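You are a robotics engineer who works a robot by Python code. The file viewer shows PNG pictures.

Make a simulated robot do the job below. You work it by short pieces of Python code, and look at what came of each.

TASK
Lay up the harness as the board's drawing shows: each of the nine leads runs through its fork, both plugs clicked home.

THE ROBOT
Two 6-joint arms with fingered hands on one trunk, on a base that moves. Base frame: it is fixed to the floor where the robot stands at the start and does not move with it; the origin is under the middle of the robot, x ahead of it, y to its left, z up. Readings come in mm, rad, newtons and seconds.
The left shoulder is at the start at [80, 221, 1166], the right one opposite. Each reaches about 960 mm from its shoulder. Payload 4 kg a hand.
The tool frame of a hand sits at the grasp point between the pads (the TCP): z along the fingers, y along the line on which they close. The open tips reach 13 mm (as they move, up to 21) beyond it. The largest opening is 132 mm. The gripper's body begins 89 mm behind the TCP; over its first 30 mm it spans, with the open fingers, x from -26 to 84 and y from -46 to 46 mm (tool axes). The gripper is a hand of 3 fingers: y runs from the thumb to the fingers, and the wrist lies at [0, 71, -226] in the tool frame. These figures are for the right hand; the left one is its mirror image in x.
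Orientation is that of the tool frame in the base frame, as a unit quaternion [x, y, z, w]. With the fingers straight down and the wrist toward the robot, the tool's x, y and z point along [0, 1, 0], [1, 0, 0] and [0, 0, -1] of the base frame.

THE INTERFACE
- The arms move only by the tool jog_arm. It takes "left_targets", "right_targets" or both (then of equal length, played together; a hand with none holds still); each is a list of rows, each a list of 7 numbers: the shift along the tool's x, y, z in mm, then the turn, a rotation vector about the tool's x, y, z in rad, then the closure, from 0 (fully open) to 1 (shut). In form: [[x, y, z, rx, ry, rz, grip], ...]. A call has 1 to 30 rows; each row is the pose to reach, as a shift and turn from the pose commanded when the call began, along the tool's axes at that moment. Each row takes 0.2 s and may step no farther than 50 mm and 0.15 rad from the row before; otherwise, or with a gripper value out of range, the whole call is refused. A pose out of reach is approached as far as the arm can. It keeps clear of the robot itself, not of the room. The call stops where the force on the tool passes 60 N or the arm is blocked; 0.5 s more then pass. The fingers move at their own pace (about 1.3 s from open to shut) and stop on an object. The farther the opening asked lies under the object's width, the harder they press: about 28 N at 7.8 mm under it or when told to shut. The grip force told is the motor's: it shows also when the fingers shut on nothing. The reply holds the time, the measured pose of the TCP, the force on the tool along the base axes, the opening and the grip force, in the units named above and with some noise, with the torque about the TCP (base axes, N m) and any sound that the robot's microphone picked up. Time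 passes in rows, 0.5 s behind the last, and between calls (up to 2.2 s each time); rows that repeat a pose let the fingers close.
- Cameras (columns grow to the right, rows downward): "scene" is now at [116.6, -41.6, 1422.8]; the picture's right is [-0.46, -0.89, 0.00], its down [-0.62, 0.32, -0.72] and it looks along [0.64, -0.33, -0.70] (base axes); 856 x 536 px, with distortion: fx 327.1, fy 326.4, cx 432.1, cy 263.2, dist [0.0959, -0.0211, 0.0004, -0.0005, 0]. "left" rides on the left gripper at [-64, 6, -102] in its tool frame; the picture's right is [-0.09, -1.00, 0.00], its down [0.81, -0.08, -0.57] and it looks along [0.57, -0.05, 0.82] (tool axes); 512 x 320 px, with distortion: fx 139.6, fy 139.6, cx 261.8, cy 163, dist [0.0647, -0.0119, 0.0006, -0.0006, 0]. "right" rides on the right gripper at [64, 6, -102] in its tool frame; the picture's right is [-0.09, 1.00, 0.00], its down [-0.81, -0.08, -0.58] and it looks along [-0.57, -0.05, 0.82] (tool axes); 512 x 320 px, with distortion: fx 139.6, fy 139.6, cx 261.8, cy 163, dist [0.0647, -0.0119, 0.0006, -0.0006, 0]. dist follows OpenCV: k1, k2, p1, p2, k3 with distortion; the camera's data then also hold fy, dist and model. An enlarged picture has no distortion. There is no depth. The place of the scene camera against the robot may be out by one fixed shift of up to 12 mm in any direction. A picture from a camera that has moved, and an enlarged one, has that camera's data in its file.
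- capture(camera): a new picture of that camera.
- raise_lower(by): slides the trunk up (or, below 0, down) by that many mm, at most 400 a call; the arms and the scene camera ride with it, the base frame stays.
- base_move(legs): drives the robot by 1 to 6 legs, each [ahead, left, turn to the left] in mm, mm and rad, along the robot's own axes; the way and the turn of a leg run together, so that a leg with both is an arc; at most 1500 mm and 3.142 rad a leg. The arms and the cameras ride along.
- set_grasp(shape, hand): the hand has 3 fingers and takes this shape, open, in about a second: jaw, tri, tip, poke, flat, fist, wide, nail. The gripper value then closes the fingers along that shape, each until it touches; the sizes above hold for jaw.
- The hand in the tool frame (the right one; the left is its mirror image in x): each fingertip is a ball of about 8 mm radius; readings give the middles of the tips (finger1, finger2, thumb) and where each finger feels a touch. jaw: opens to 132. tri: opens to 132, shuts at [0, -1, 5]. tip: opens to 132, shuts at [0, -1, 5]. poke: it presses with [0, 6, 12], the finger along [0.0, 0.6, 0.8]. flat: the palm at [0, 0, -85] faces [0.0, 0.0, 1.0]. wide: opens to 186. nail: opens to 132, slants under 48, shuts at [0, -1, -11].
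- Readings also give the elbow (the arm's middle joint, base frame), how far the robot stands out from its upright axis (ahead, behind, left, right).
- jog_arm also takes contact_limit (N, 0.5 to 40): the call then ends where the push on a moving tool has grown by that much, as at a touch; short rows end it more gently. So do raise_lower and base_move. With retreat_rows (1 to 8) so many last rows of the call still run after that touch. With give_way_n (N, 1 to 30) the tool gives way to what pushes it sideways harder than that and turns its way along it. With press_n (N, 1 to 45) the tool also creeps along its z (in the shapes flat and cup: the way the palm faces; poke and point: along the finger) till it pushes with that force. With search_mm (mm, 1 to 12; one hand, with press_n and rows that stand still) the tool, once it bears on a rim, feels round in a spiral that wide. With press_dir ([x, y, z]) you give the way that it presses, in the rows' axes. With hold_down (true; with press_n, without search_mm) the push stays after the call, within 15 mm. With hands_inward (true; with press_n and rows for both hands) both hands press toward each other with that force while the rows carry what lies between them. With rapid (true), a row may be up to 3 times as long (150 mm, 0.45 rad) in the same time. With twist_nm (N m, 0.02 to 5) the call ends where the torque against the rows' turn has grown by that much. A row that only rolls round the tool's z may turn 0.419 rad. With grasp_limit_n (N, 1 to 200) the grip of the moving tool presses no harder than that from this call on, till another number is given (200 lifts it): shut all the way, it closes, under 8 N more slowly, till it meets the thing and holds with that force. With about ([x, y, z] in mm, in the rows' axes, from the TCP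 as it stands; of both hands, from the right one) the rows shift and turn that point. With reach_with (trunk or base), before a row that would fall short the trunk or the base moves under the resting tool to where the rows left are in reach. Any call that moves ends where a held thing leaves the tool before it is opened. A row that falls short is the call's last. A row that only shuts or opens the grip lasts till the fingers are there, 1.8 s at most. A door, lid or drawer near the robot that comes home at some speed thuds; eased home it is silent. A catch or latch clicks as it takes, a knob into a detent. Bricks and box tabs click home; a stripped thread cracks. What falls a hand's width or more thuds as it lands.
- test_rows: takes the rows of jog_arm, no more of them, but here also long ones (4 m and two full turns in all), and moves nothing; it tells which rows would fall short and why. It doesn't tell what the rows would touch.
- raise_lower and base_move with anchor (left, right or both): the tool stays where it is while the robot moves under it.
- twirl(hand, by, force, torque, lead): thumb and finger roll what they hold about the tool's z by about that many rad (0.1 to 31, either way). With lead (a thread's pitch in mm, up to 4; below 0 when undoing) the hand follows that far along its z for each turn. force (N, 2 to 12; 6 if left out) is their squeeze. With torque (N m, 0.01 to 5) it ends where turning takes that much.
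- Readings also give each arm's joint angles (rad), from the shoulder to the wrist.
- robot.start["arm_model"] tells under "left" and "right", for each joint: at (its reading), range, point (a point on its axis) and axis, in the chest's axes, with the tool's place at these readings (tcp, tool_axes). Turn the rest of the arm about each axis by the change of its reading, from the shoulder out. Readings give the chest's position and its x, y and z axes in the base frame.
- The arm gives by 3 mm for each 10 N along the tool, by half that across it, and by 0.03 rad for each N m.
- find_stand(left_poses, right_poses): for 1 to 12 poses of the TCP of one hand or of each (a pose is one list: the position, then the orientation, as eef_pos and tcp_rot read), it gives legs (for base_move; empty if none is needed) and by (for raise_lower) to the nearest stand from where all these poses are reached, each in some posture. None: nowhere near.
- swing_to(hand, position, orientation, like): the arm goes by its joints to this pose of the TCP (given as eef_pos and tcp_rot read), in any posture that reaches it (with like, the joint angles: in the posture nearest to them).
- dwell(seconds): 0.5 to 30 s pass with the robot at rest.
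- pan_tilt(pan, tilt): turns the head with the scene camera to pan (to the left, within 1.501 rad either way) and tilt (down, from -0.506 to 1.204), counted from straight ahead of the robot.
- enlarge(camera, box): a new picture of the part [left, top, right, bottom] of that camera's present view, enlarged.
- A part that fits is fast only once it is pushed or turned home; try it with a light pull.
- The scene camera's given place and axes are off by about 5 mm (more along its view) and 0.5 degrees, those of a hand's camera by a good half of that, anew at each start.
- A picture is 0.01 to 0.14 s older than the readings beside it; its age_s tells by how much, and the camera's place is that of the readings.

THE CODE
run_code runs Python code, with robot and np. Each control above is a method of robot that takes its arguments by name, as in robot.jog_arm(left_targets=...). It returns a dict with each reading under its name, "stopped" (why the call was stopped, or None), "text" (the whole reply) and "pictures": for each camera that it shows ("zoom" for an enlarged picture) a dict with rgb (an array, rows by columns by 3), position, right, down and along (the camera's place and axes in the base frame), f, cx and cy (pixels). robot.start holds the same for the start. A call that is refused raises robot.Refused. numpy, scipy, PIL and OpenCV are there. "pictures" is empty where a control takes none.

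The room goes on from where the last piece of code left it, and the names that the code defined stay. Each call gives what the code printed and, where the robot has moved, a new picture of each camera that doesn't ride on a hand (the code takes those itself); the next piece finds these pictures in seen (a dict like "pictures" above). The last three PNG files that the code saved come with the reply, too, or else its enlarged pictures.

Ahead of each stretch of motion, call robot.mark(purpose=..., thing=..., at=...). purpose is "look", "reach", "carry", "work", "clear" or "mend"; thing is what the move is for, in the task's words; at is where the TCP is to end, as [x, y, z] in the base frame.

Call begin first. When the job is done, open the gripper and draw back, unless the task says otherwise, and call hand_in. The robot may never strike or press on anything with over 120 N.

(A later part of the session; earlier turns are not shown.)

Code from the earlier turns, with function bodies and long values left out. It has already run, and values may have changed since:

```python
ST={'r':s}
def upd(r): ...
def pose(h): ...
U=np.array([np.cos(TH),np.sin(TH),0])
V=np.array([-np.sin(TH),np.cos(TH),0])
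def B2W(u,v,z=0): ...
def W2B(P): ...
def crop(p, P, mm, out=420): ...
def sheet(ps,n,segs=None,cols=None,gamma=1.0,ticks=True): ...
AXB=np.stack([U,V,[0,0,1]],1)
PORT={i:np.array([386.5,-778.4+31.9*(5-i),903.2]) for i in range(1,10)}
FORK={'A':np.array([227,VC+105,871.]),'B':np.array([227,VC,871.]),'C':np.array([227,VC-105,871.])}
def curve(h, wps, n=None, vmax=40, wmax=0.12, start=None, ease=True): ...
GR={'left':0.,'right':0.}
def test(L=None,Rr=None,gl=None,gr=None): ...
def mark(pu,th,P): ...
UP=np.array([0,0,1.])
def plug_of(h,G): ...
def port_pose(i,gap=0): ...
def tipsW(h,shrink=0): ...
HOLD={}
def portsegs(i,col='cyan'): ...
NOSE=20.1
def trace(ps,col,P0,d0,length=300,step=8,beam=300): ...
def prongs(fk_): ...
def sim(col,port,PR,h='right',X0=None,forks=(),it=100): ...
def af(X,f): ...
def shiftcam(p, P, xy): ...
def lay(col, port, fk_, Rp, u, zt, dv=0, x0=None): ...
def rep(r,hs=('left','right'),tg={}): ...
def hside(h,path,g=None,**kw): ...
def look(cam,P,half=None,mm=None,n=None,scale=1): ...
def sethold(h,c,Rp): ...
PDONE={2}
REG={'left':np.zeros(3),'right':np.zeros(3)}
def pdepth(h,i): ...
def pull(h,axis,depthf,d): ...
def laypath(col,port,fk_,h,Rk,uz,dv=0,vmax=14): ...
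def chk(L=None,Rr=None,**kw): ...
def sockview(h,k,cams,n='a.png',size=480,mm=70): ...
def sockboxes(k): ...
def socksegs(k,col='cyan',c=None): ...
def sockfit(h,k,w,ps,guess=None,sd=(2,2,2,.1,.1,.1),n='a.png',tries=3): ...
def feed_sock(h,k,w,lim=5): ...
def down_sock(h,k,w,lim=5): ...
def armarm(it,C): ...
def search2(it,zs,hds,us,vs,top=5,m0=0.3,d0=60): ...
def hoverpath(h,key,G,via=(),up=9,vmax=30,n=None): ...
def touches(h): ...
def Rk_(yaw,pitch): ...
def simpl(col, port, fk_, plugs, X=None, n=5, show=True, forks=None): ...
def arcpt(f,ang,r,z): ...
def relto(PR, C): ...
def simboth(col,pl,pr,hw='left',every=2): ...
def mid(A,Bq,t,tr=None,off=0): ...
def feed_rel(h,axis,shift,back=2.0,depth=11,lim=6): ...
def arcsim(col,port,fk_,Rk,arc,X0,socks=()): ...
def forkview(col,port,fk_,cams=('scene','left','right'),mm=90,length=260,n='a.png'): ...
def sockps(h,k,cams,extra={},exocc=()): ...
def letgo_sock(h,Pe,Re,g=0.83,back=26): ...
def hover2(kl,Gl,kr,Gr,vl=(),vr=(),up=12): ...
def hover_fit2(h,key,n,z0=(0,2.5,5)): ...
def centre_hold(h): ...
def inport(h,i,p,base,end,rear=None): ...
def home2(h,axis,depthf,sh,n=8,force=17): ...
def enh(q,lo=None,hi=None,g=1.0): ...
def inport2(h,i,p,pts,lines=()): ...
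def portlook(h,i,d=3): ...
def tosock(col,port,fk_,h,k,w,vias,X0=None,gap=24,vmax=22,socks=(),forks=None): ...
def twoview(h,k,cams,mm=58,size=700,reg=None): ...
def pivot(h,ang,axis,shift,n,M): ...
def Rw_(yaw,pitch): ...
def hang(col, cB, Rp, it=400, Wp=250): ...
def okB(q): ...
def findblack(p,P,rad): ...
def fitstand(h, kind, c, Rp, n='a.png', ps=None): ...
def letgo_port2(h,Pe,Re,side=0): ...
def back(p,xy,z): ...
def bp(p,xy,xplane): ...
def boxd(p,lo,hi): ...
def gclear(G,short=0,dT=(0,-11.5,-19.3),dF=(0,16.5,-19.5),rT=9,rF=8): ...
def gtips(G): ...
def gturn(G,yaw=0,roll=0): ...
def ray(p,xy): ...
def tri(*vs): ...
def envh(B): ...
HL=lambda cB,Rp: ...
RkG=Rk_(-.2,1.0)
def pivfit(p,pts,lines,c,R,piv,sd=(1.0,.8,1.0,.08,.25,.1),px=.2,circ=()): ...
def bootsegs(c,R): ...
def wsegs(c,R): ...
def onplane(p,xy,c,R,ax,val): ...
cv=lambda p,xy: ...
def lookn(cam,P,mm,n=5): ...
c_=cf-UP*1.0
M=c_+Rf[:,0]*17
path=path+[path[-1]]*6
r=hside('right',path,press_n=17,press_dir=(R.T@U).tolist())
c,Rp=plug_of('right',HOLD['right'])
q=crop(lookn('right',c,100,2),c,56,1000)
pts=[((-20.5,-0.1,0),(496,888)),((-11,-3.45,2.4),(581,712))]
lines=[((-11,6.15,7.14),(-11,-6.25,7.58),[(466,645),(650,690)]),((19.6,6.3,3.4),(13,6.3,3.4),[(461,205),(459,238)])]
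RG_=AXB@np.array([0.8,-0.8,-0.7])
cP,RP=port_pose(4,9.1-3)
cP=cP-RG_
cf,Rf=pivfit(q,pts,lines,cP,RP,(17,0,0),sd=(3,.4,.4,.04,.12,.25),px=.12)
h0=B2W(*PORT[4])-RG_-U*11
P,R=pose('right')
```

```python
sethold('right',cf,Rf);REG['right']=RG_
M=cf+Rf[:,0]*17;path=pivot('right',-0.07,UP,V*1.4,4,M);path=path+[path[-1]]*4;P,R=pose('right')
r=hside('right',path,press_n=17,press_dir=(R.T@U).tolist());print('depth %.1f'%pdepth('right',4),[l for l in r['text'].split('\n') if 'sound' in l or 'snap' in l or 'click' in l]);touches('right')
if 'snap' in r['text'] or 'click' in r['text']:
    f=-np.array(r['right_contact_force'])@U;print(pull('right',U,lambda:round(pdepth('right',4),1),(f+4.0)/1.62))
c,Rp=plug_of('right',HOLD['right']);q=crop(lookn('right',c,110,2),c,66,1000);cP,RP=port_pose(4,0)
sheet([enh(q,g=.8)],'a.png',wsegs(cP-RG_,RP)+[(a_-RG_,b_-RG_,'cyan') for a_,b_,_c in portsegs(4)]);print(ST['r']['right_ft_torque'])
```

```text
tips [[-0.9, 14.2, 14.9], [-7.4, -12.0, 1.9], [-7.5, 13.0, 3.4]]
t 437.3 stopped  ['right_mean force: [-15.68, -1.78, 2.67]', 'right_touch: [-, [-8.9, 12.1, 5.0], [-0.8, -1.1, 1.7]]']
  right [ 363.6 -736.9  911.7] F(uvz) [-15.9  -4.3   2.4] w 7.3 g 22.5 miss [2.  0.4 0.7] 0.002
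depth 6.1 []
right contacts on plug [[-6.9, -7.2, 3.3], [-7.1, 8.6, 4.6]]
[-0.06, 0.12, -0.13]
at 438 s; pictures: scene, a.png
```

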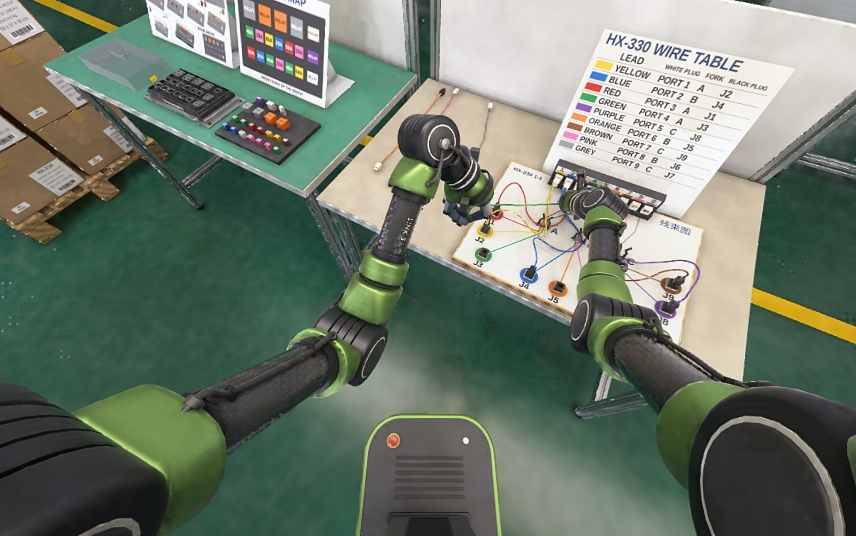

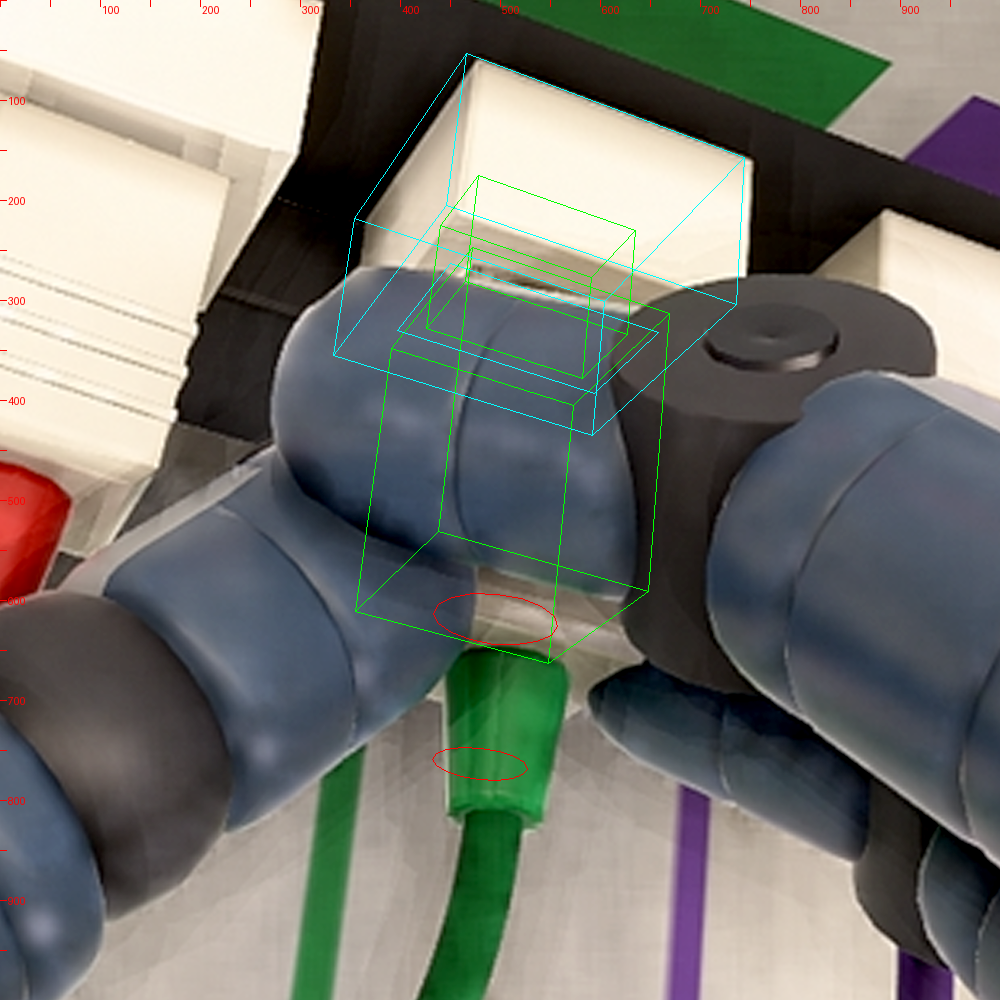

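```python
P,R=pose('right')
r=hside('right',[(P,R)]*7,press_n=22,press_dir=(R.T@U).tolist());print('depth %.1f'%pdepth('right',4),[l for l in r['text'].split('\n') if 'sound' in l or 'snap' in l or 'click' in l]);touches('right');print(ST['r']['right_ft_torque'])
if 'snap' in r['text'] or 'click' in r['text']:
    f=-np.array(r['right_contact_force'])@U;print(pull('right',U,lambda:round(pdepth('right',4),1),(f+4.0)/1.62))
c,Rp=plug_of('right',HOLD['right']);q=crop(lookn('right',c,110,2),c,66,1000);cP,RP=port_pose(4,0)
sheet([enh(q,g=.8)],'a.png',wsegs(cP-RG_,RP)+[(a_-RG_,b_-RG_,'cyan') for a_,b_,_c in portsegs(4)])
```

```text
t 440.8 stopped  ['right_mean force: [-19.31, -1.81, 2.97]', 'right_touch: [-, [-9.0, 12.3, 4.8], [0.1, -1.5, 0.4]]']
  right [ 365.1 -736.5  911.1] F(uvz) [-20.3  -5.    4.4] w 7.3 g 22.1 miss [ 1.6  0.4 -0.6] 0.004
depth 7.7 []
right contacts on plug [[-7.1, -7.4, 3.4], [-7.7, 9.5, 5.7]]
[-0.05, 0.12, -0.09]
at 441 s; pictures: scene, a.png
```

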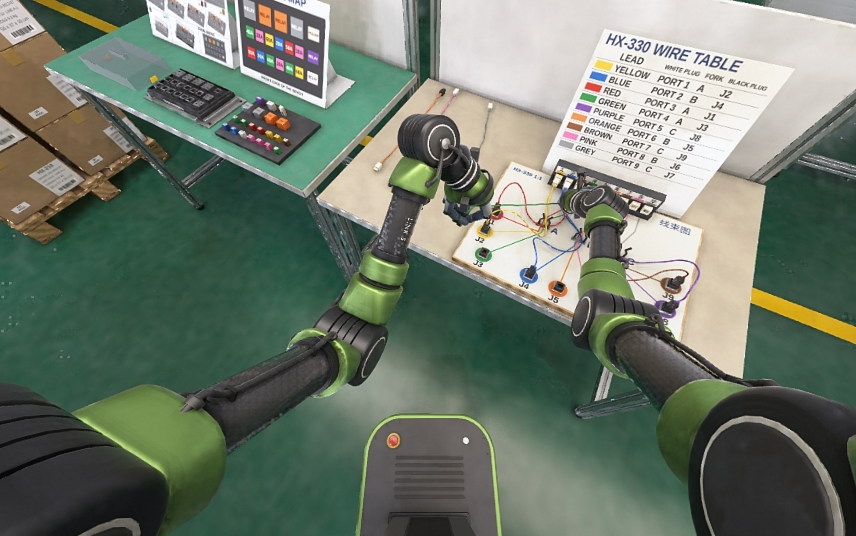

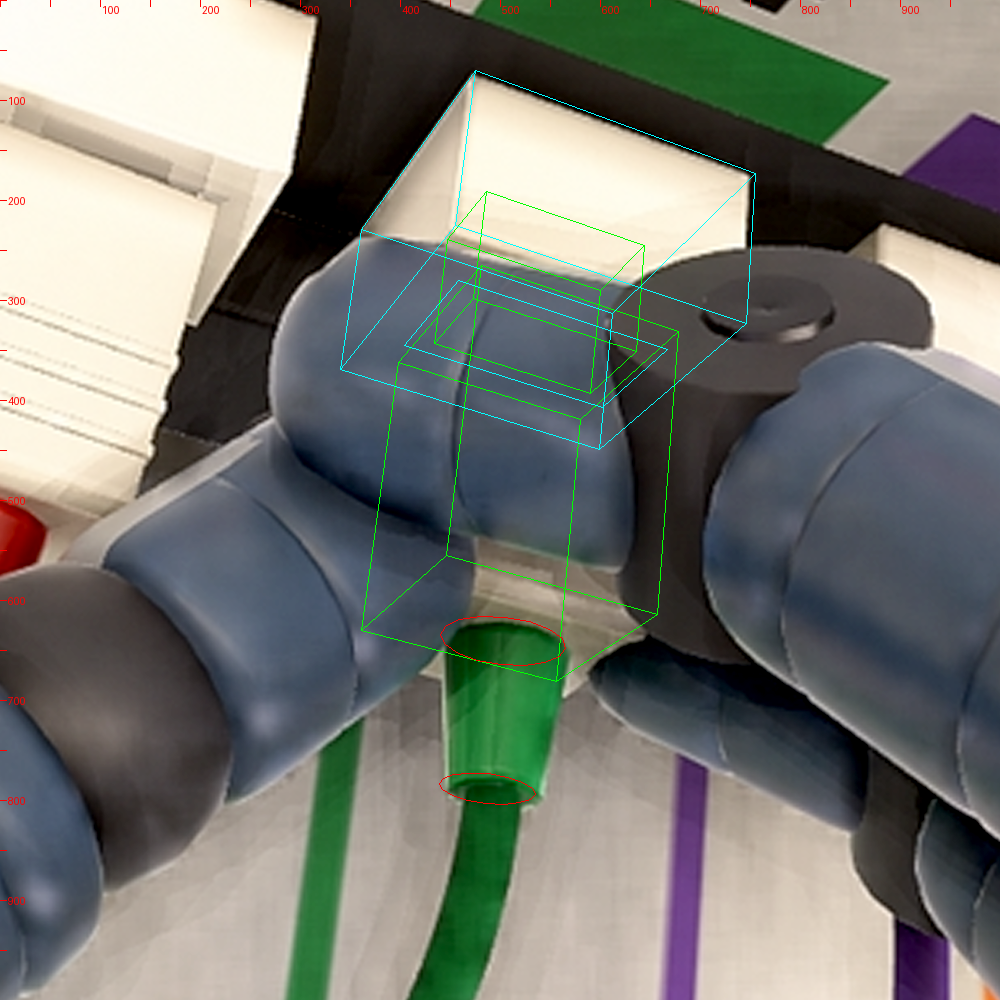

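```python
print(r['text']);r2=robot.capture(camera='right');print(r2['text'])
```

```text
t: 440.8
left_eef_pos: [335.7, -422.6, 1094.4]
left_tcp_rot: [-0.049, 0.994, 0.008, 0.101]
left_contact_force: [0.6, -0.2, -0.1]
left_mean force: [0.63, -0.35, -0.52]
left_ft_torque: [0.02, 0.0, -0.04]
left_grip_width: 5.5
left_grasp_force: 21.9
left_shape: tip
left_fingertips: [[-12.5, 13.0, 5.5], [12.1, -2.0, 0.2], [-0.1, -9.8, 3.4]]
left_touch: [[-8.8, 9.2, 5.9], -, [-1.9, -5.2, 4.4]]
left_joint angles: [-0.454, 0.468, 0.0, 1.773, -2.475, 1.831, -1.143]
left_elbow: [-9.6, -330.3, 1132.2]
right_eef_pos: [684.6, -694.0, 908.0]
right_tcp_rot: [0.865, 0.121, 0.446, 0.197]
right_contact_force: [-20.8, -2.0, 4.4]
right_mean force: [-19.31, -1.81, 2.97]
right_ft_torque: [-0.05, 0.12, -0.09]
right_grip_width: 7.3
right_grasp_force: 22.1
right_shape: tip
right_fingertips: [[12.4, -0.4, 0.7], [-12.4, 17.0, 6.2], [0.2, -5.6, 1.2]]
right_touch: [-, [-9.0, 12.3, 4.8], [0.1, -1.5, 0.4]]
right_joint angles: [0.326, 0.534, 0.0, 0.888, 0.56, -0.771, 0.752]
right_elbow: [173.4, -720.0, 1148.7]
right joints allow a turn about the tool's z of: [0.873, -1.745]
trunk travel left (down, up): [-703.0, 137.0]
robot x, y, heading: [-206.1, -548.1, 0.368]
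stands out: [803.0, 290.0, 316.0, 491.0]
chest position: [-205.9, -548.3, 1449.5]
chest axes: [[0.934, 0.3573, 0.0001], [-0.3573, 0.934, 0.0002], [0.0, -0.0002, 1.0]]
head pan, tilt: [0.0, 1.051]
taken
at 441 s; pictures: none, as the robot has not moved
```

```python
r=upd(robot.dwell(seconds=0.5));rep(r);print([l for l in r['text'].split('\n') if not l.startswith(('left','chest','stands','trunk'))]);print('depth %.1f'%pdepth('right',4))
```

```text
t 441.3 stopped  ['left_mean force: [0.32, -0.21, -0.52]', 'left_touch: [[-8.4, 9.2, 5.3], -, [-1.7, -5.8, 3.7]]', 'right_mean force: [-21.23, -1.89, 3.74]', 'right_touch: [-, [-9.1, 13.0, 4.7], [0.7, -2.2, 1.0]]']
  left [ -19.2 -518.2 1097.4] F(uvz) [ 1.1  0.4 -0.9] w 5.1 g 22.1
  right [ 365.2 -736.5  911.1] F(uvz) [-20.1  -5.2   3.9] w 7.4 g 21.9
['t: 441.3', 'right_eef_pos: [684.7, -694.0, 908.0]', 'right_tcp_rot: [0.865, 0.119, 0.445, 0.198]', 'right_contact_force: [-20.6, -2.2, 3.9]', 'right_mean force: [-21.23, -1.89, 3.74]', 'right_ft_torque: [-0.05, 0.16, -0.07]', 'right_grip_width: 7.4', 'right_grasp_force: 21.9', 'right_shape: tip', 'right_fingertips: [[12.4, -0.4, 0.7], [-12.4, 17.0, 6.2], [0.2, -5.6, 1.2]]', 'right_touch: [-, [-9.1, 13.0, 4.7], [0.7, -2.2, 1.0]]', 'right_joint angles: [0.326, 0.534, 0.0, 0.887, 0.56, -0.771, 0.752]', 'right_elbow: [173.4, -720.0, 1148.7]', 'robot x, y, heading: [-206.1, -548.1, 0.368]', 'head pan, tilt: [0.0, 1.051]']
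depth 7.8
at 441 s; pictures: scene
```

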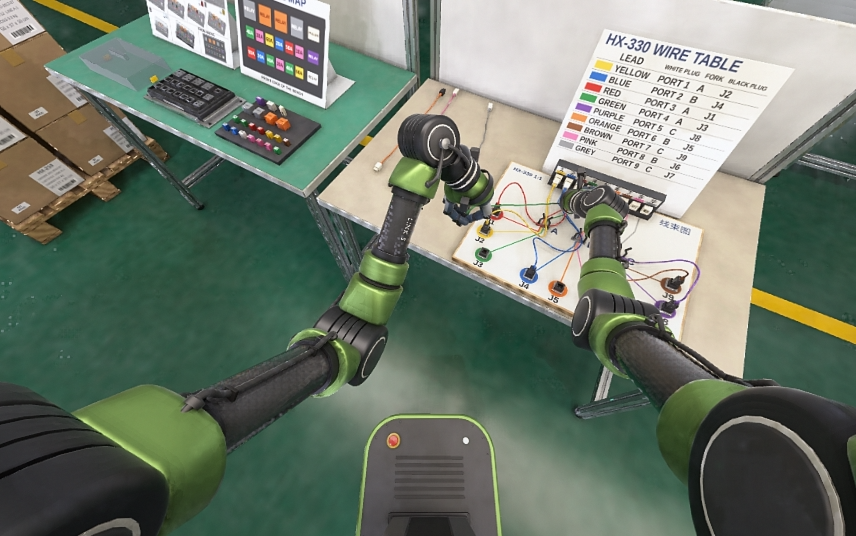

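```python
M=tipsW('right')[2][0];path=pivot('right',0.08,UP,-V*0.5,4,M);path=path+[path[-1]]*2;P,R=pose('right')
r=hside('right',path,press_n=19,press_dir=(R.T@U).tolist());print('depth %.1f'%pdepth('right',4),[l for l in r['text'].split('\n') if 'sound' in l or 'snap' in l or 'click' in l]);touches('right');print(ST['r']['right_ft_torque'])
if 'snap' in r['text'] or 'click' in r['text']:
    f=-np.array(r['right_contact_force'])@U;print(pull('right',U,lambda:round(pdepth('right',4),1),(f+4.0)/1.62))
c,Rp=plug_of('right',HOLD['right']);q=crop(lookn('right',c,110,2),c,66,1000);cP,RP=port_pose(4,0)
sheet([enh(q,g=.8)],'a.png',wsegs(cP-RG_,RP)+[(a_-RG_,b_-RG_,'cyan') for a_,b_,_c in portsegs(4)])
```

```text
t 442.6 stopped  ['right_mean force: [-18.47, -1.79, 3.09]', 'right_touch: [-, [-10.8, 13.0, 5.2], [-0.8, -2.6, 1.2]]', 'heard: snap']
  right [ 366.4 -736.3  910.8] F(uvz) [-17.9  -4.5   2.7] w 7.4 g 21.8 miss [ 0.8  0.7 -0.3] 0.009
depth 9.4 ['heard: snap']
right contacts on plug [[-7.6, -8.9, 2.3], [-7.7, 10.0, 4.1]]
[-0.05, 0.08, -0.3]
t 443.8 stopped  ['right_mean force: [2.69, -1.83, -0.69]', 'right_touch: [-, [-8.8, 11.8, 5.7], [0.8, -0.6, 2.9]]']
  right [ 362.5 -736.5  911.5] F(uvz) [ 2.5 -0.2 -0.4] w 6.7 g 22.1 miss [ 9.6 -0.2  0.7] 0.016
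pull 2.9 N depth 5.6
True
at 444 s; pictures: scene, a.png
```

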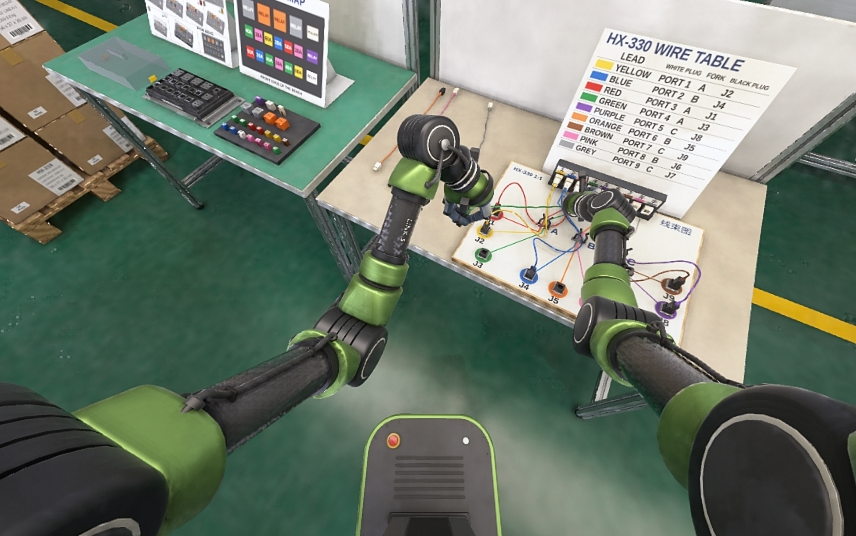

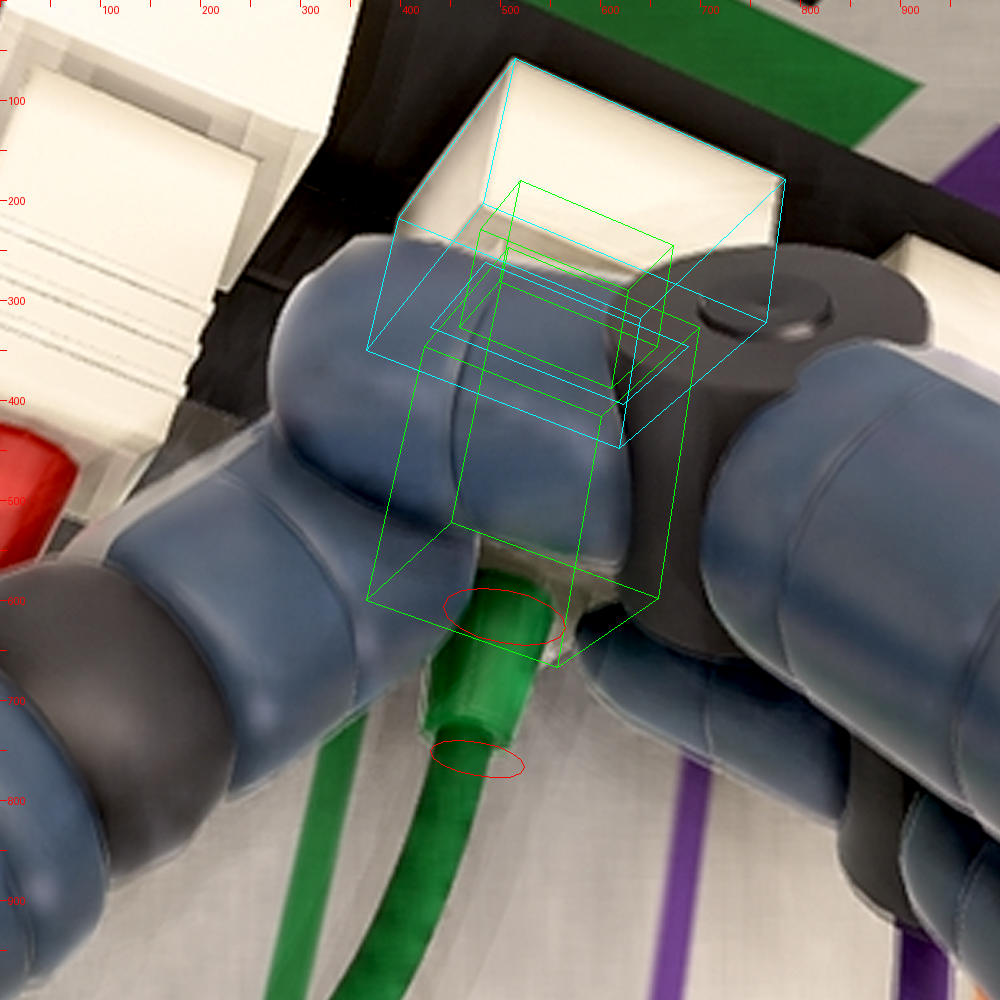

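```python
PDONE.add(4) if isinstance(PDONE,set) else PDONE.append(4)
def letgo_tight(h,Pe,Re,vmax=28):
    P,R=pose(h);t=ST['r'][h+'_fingertips'];f=t[1] if abs(t[1][1])>abs(t[0][1]) else t[0];dy=(f[1]+t[2][1])/2+0.5;y=R[:,1]*dy
    F=np.array(ST['r'][h+'_contact_force']);P=P+np.clip(F/1.9,-5,5);print('side shift %.1f'%dy)
    S=(P+y-U*13+UP*6,R)
    path=[(P+y*.5-U*2,R),(P+y*.85-U*4.5,R),(P+y-U*8+UP*1,R),S]+curve(h,[(P+y+UP*32-U*24,R),mid((P,R),(Pe,Re),.6,.5,UP*20),(Pe,Re)],vmax=vmax,start=S)
    GR[h]=0.83;HOLD.pop(h,None)
    if chk(*((path,None) if h=='left' else (None,path))): return hside(h,path,[0.96,0.935,0.905,0.9,0.89,0.87]+[0.83]*(len(path)-6))
P,R=pose('right');Pe=B2W(262,-795,1020);mark('clear','green white plug',Pe);letgo_tight('right',Pe,R)
path=forkview('green',4,'A',cams=('scene','right'),mm=200)
```

```text
side shift 6.6
right 10 rows; joint margin 0.58@9 jump 0.15 clear tips 23@0 fingers 34 body 57 cam 118 arm 165 q_end [ 0.44  0.19  0.    1.72  0.53 -1.28  0.84]
arm-arm 209@0
t 446.8 stopped  []
  right [ 260.8 -793.8 1021.3] F(uvz) [0.1 0.2 0.8] w 23.5 g 0.1 miss [-1.2  1.2  1.3] 0.003
green {'dv': np.float64(6.0), 'z': np.float64(957.5), 'ang': 32.0, 'slope': 24.0} end [ 159. -619. 1000.]
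at 447 s; pictures: scene, a.png
```

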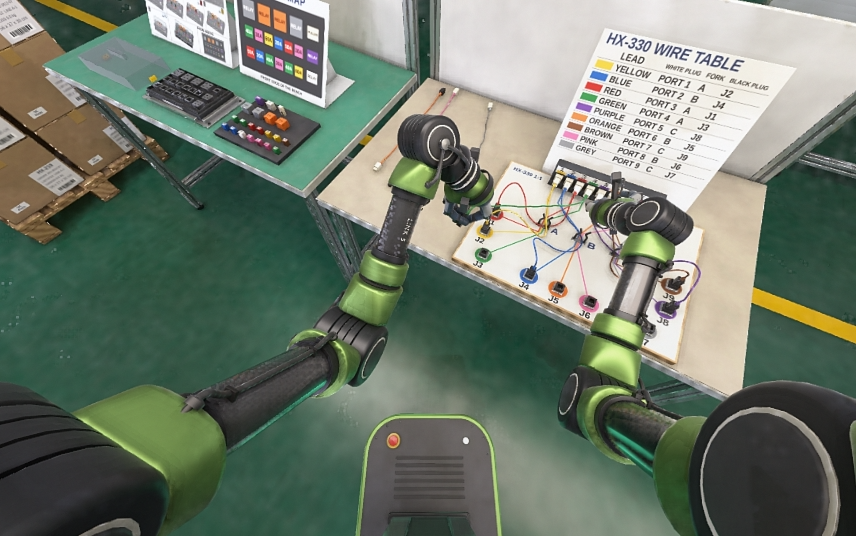

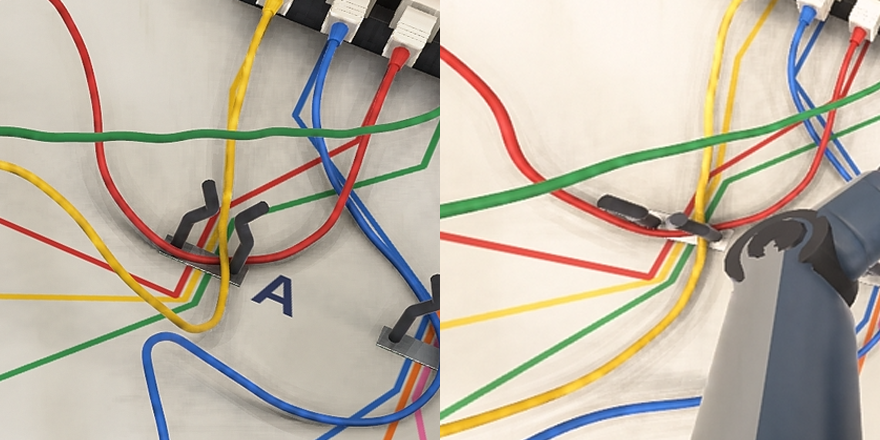

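```python
Pm=B2W(200,-640,910);ps=[look(cm,Pm,mm=560) for cm in('scene','right')];sheet(ps,'a.png',cols=1)
TR={}
for col,port,L_ in(('yellow',1,400),('red',3,400),('green',4,420)):
    try:
        pth=trace(ps,col,B2W(*PORT[port])-U*32,-U,L_);TR[col]=np.array([W2B(x) for x in pth]);print(col,TR[col][::max(1,len(pth)//14)].round().astype(int).tolist())
    except Exception as e: print(col,e)
```

```text
yellow [[354, -651, 903], [331, -651, 899], [308, -655, 892], [286, -661, 887], [264, -670, 883], [241, -677, 880], [219, -686, 878], [196, -691, 882], [178, -691, 897], [169, -689, 919], [164, -685, 943], [161, -678, 965], [156, -673, 988], [147, -670, 1010], [139, -667, 1033], [131, -663, 1055], [125, -659, 1078]]
red [[354, -715, 903], [331, -715, 899], [309, -717, 889], [286, -720, 884], [264, -719, 891], [247, -717, 907], [236, -717, 929], [227, -715, 951], [218, -713, 973], [206, -711, 994], [207, -708, 1017], [205, -706, 1041], [195, -704, 1062], [177, -704, 1079], [160, -703, 1095], [141, -702, 1110], [119, -702, 1119]]
green [[354, -746, 903], [332, -740, 907], [312, -728, 912], [293, -714, 918], [275, -702, 928], [258, -690, 941], [241, -678, 952], [222, -666, 962], [206, -656, 976], [188, -651, 991], [170, -646, 1006], [152, -642, 1021], [135, -638, 1037], [118, -632, 1053], [100, -626, 1069], [82, -620, 1084], [65, -613, 1098], [49, -600, 1110]]
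at 447 s; pictures: a.png
```

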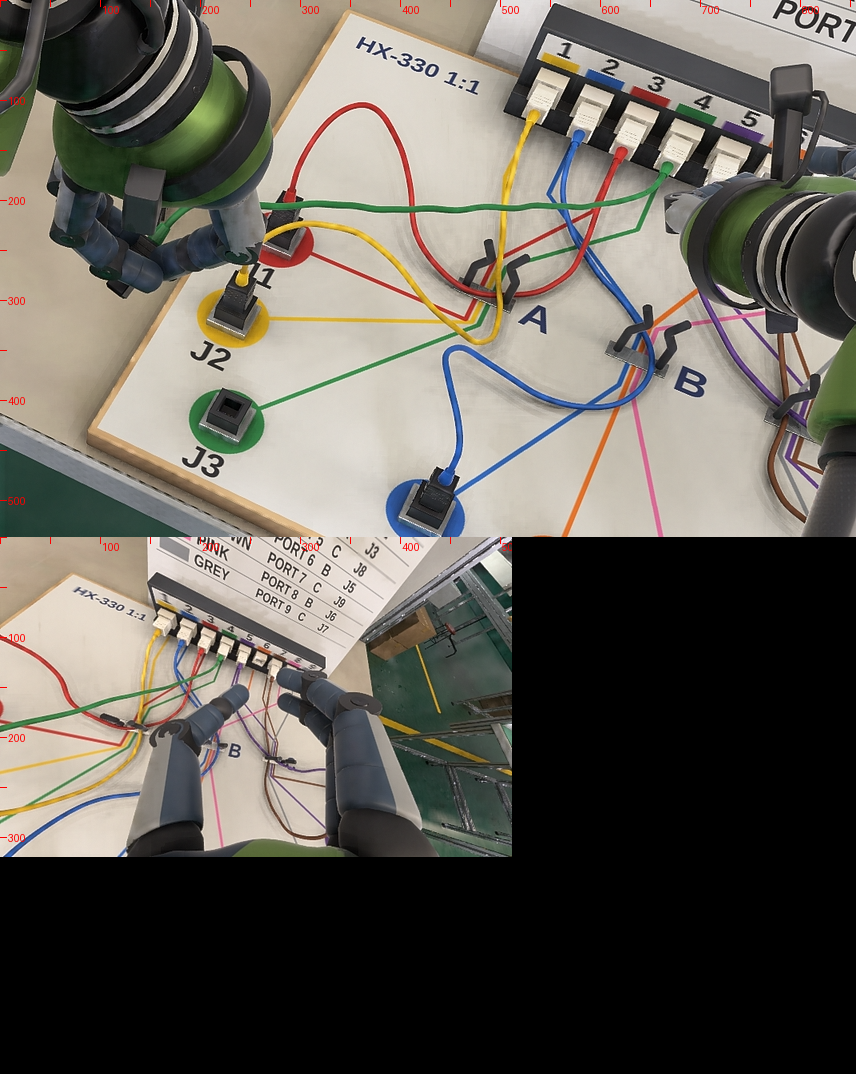

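```python
def forkplane(fk_,cams,mm=130,size=650,n='a.png',dz=35):
    PB=B2W(FORK[fk_][0],FORK[fk_][1],871+dz);ps=[crop(look(cm,PB,mm=mm*1.7),PB,mm,size) for cm in cams]
    sg=[(B2W(*a_),B2W(*b_),'cyan') for a_,b_ in prongs(fk_)];sheet(ps,n,sg);return ps
def crossing(fk_,ps,lines,refs=None):
    # lines: two picture points on the lead in each view; refs: where the two prong tips are seen
    f=FORK[fk_];N=[];D=[]
    for i,(p,ln) in enumerate(zip(ps,lines)):
        if refs and refs[i]: p=shiftcam(p,[B2W(f[0],f[1]+12.8,921),B2W(f[0],f[1]-12.8,921)],np.array(refs[i],float))[0]
        o,d1=ray(p,ln[0]);_,d2=ray(p,ln[1]);n=np.cross(d1,d2);n/=np.linalg.norm(n);N.append(n);D.append(n@o)
    X_=np.linalg.lstsq(np.array(N+[U]),np.array(D+[U@B2W(*f)]),rcond=None)[0];t=AXB.T@np.cross(N[0],N[1]);t*=-np.sign(t[0])
    print('dv %.1f z %.1f slant %.0f slope %.0f'%(W2B(X_)[1]-f[1],X_[2],np.degrees(np.arctan2(t[1],-t[0])),np.degrees(np.arctan2(t[2],np.hypot(*t[:2])))),'plane angle %.0f'%np.degrees(np.arccos(abs(N[0]@N[1]))))
ps=forkplane('A',('scene','right'),mm=150,dz=50)
X=sim('green',4,pose('left'),'left',None,(),it=300);print(af(X,'A'),W2B(plug_of('left',HOLD['left'])[0]))
```

```text
(0.4, 958.8, 36.0) [ -12.47 -514.12 1086.39]
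at 447 s; pictures: a.png
```

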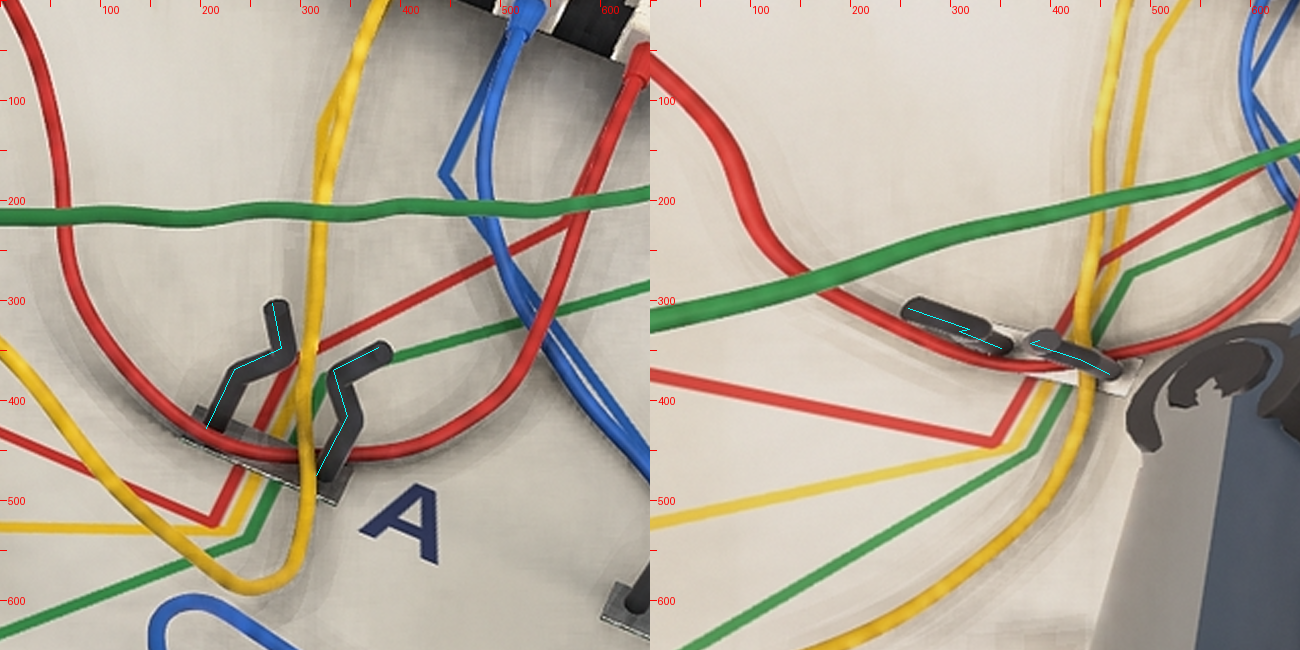

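```python
crossing('A',ps,[[(300,210),(450,207)],[(130,287),(250,244)]])
for u,zt in((-5,930),(5,912),(12,898),(30,885)):
    a=lay('green',4,'A',RkG,u,zt,dv=-3);Xq=a[3];j=np.argmin(np.abs(Xq[:,1]+595));print(W2B(a[0]).round(),a[1:3],'over yellow',Xq[j].round())
```

```text
dv 6.6 z 955.7 slant 13 slope 42 plane angle 18
[  -5. -507. 1049.] ((-2.9, 930.0, 39.0), 314) over yellow [ 127. -592. 1004.]
[   5. -499. 1029.] ((-2.8, 912.4, 41.0), 151) over yellow [ 139. -593.  977.]
[  12. -495. 1012.] ((-2.9, 898.0, 43.0), 75) over yellow [ 150. -596.  951.]
[  30. -498. 1011.] ((-2.9, 885.0, 45.0), -2) over yellow [ 159. -595.  941.]
at 447 s; pictures: none, as the robot has not moved
```

```python
def planeline(fk_,p,ln,zs=(900,915,930,945,960,975)):
    f=FORK[fk_];o,d1=ray(p,ln[0]);_,d2=ray(p,ln[1]);n=np.cross(d1,d2)
    print([(z,round(float((n@o-n@B2W(f[0],f[1],z))/(n@V)),1)) for z in zs])
planeline('A',ps[0],[(300,210),(450,207)]);planeline('A',ps[1],[(130,287),(250,244)])
wp=laypath('green',4,'A','left',RkG,[(-3,926)],dv=-3);path=curve('left',wp,vmax=14)
if chk(path,None):
    mark('work','green lead into fork A',wp[-1][0]);hside('left',path,1)
    ps=forkplane('A',('scene','right'),mm=120,dz=40)
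```

```text
[(900, 98.0), (915, 74.7), (930, 51.4), (945, 28.1), (960, 4.8), (975, -18.6)]
[(900, 47.9), (915, 37.4), (930, 26.8), (945, 16.3), (960, 5.8), (975, -4.8)]
  [  -3. -506. 1044.] ((-3.0, 926.0, 39.0), 268)
left 4 rows; joint margin 0.20@0 jump 0.03 clear tips 173@3 fingers 211 body 264 cam 280 arm 1069 q_end [-0.44  0.43  0.    1.68 -2.48  1.74 -1.24]
arm-arm 233@1
left plug clearance min 168@3 end 168
t 448.7 stopped  ['left_touch: [[-8.6, 9.0, 5.1], -, [-1.5, -5.0, 4.0]]']
  left [ -10.  -509.2 1052.5] F(uvz) [-0.1 -0.1 -0.4] w 5.4 g 22.3 miss [-0.6  0.4 -1.3] 0.004
at 449 s; pictures: scene, a.png
```

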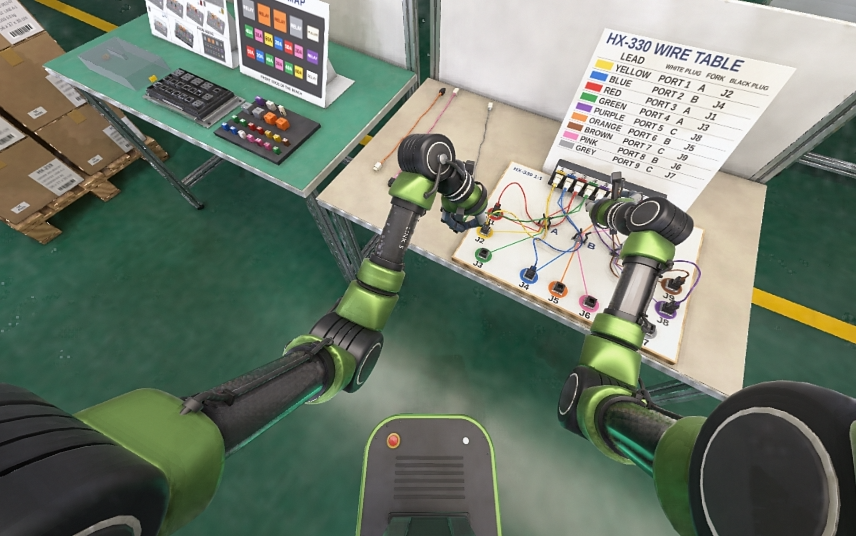

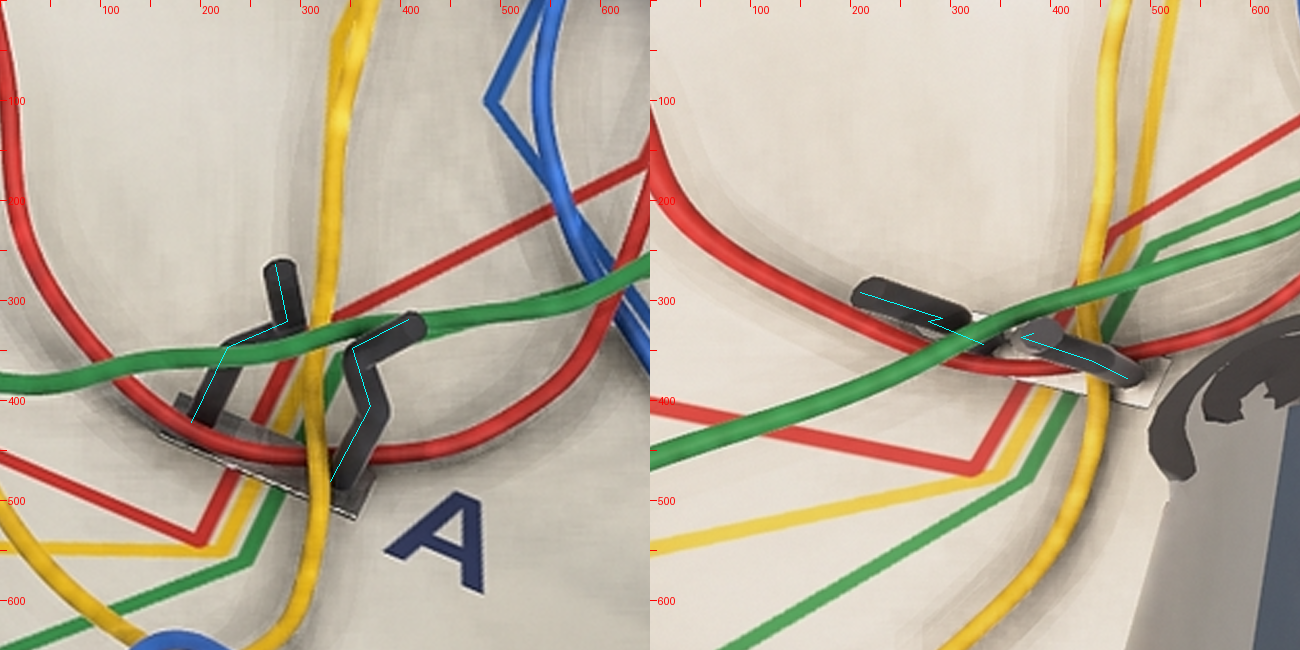

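```python
crossing('A',ps,[[(270,345),(370,324)],[(300,342),(360,312)]],refs=[[(279,271),(412,325)],[(214,294),(391,337)]])
X=sim('green',4,pose('left'),'left',None,(),it=300);c0=W2B(plug_of('left',HOLD['left'])[0])
for pl_ in([(c0,RkG),((-12,-545,1035),RkG),((-12,-580,1020),RkG),((10,-580,1005),RkG)],[(c0,RkG),((0,-520,1025),RkG),((10,-530,1005),RkG)]):
    Xq=simpl('green',4,'A',pl_,X,n=8);print(Xq[10:30:2].round().astype(int).tolist())
```

```text
dv 0.9 z 906.4 slant 22 slope 33 plane angle 13
[  -4. -505. 1043.] (-2.9, 925.7, 39.0) ten 272
[ -12 -545 1035] (-4.5, 901.6, 37.0) ten 96
[ -12 -580 1020] (-8.7, 880.5, 36.0) ten -31
[  10 -580 1005] (-7.8, 872.9, 44.0) ten -151
[[242, -696, 874], [224, -678, 873], [206, -660, 876], [189, -642, 885], [174, -626, 899], [160, -614, 917], [148, -604, 938], [137, -598, 960], [124, -593, 983], [110, -591, 1004]]
[  -4. -505. 1043.] (-2.9, 925.7, 39.0) ten 272
[   0 -520 1025] (-5.3, 899.7, 40.0) ten 76
[  10 -530 1005] (-8.1, 876.5, 41.0) ten -26
[[242, -694, 876], [222, -677, 877], [203, -660, 882], [186, -644, 892], [170, -628, 906], [155, -614, 922], [142, -602, 941], [130, -590, 961], [117, -580, 981], [103, -570, 1001]]
at 449 s; pictures: none, as the robot has not moved
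```

```python
path=curve('left',[HL((-10,-518,1028),RkG),HL((-8,-532,1015),RkG)],vmax=10)
if chk(path,None):
    hside('left',path,1);ps=forkplane('A',('scene','right'),mm=120,dz=30)
    Pm=B2W(170,-620,910);sheet([look('scene',Pm,mm=520)],'b.png')
```

```text
left 4 rows; joint margin 0.28@0 jump 0.03 clear tips 146@3 fingers 182 body 254 cam 251 arm 1060 q_end [-0.49  0.39  0.    1.66 -2.51  1.66 -1.24]
arm-arm 215@3
left plug clearance min 141@3 end 141
t 450.0 stopped  ['left_touch: [[-9.8, 8.2, 5.0], -, [-1.6, -5.9, 3.6]]']
  left [ -12.6 -536.4 1027.1] F(uvz) [-0.6 -1.1 -0.3] w 5.4 g 22.1 miss [ 1.8 -0.4  2.5] 0.009
at 450 s; pictures: scene, a.png, b.png
```

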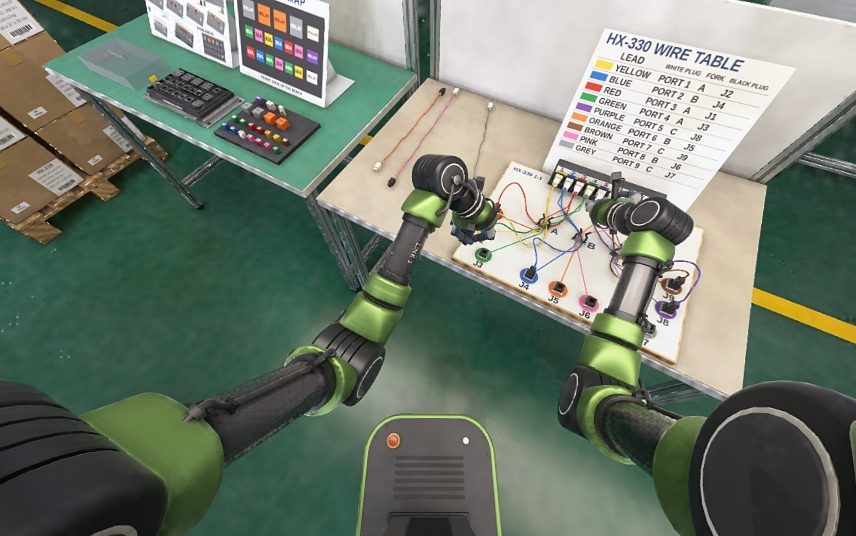

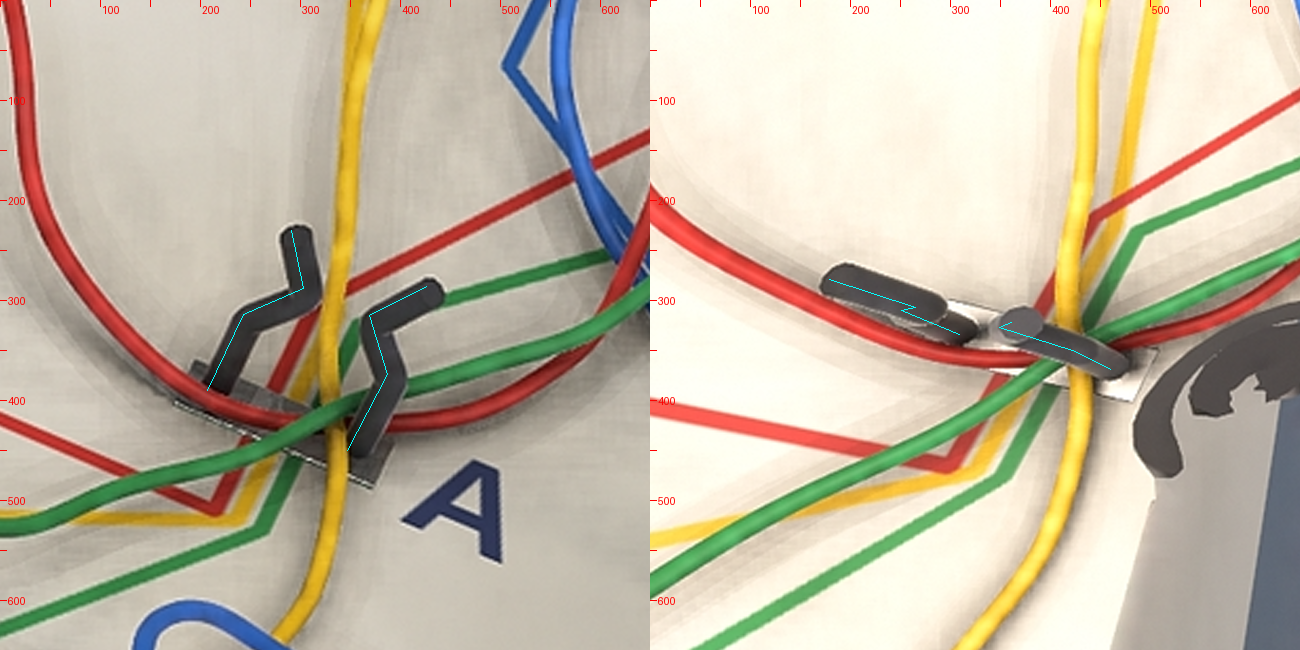

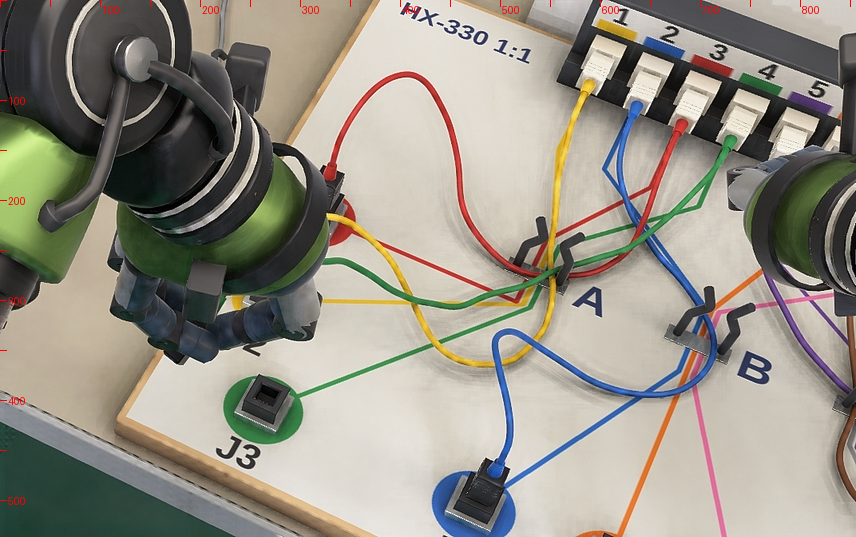

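```python
path,X=tosock('green',4,'A','left','J3',-U,[(18,-550,980,0.6)],X0=Xq,vmax=18,socks=('J2','J1'))
print(len(path),chk(path,None),test(path,None,1,None))
```

```text
[  18. -550.  980.] (-7.9, 873.2, 43.0) ten -139 {'J2': (48, 111), 'J1': (88, 50)}
[  52. -564.  924.] (4.7, 872.8, 61.0) ten -209 {'J2': (15, 85), 'J1': (39, 40)}
[[354, -746, 903], [317, -742, 896], [282, -728, 885], [253, -704, 876], [230, -674, 873], [213, -639, 876], [200, -605, 888], [186, -576, 911], [168, -557, 940], [143, -549, 967], [108, -550, 984], [72, -558, 977], [52, -564, 946]]
left 7 rows; joint margin 0.33@1 jump 0.19 clear tips 44@6 fingers 66 body 120 cam 157 arm 1028 q_end [-0.59  0.15  0.    1.49 -2.38  0.71 -1.65]
arm-arm 194@6
left plug clearance min 13@6 end 13
test: every row is in reach
7 True True
at 450 s; pictures: scene
```

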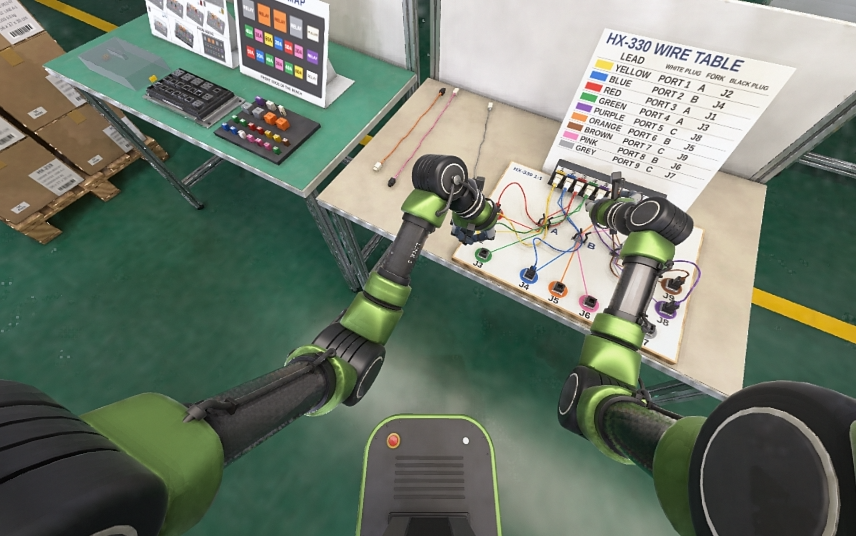

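```python
mark('carry','green black plug to J3',path[-1][0]);hside('left',path,1)
vs=twoview('left','J3',('left','scene','right'),size=600)
```

```text
t 452.0 stopped  ['left_touch: [[-9.0, 8.0, 5.5], -, [-2.5, -4.7, 2.6]]']
  left [  42.5 -569.5  927.9] F(uvz) [-0.1 -0.6  0. ] w 5.4 g 22.1 miss [ 0.2 -0.4 -1.7] 0.002
register scene [ 5.1 -1.5  2.1] score 0.27 39
register right [-3.  -5.3  0.2] score 0.00 236
code174:6: RuntimeWarning: invalid value encountered in divide
  o=dict(q);o['rgb']=(255*np.clip((a-lo)/(hi-lo),0,1)**g).astype(np.uint8);return o
code174:6: RuntimeWarning: invalid value encountered in cast
  o=dict(q);o['rgb']=(255*np.clip((a-lo)/(hi-lo),0,1)**g).astype(np.uint8);return o
at 452 s; pictures: scene, a.png, b.png
```

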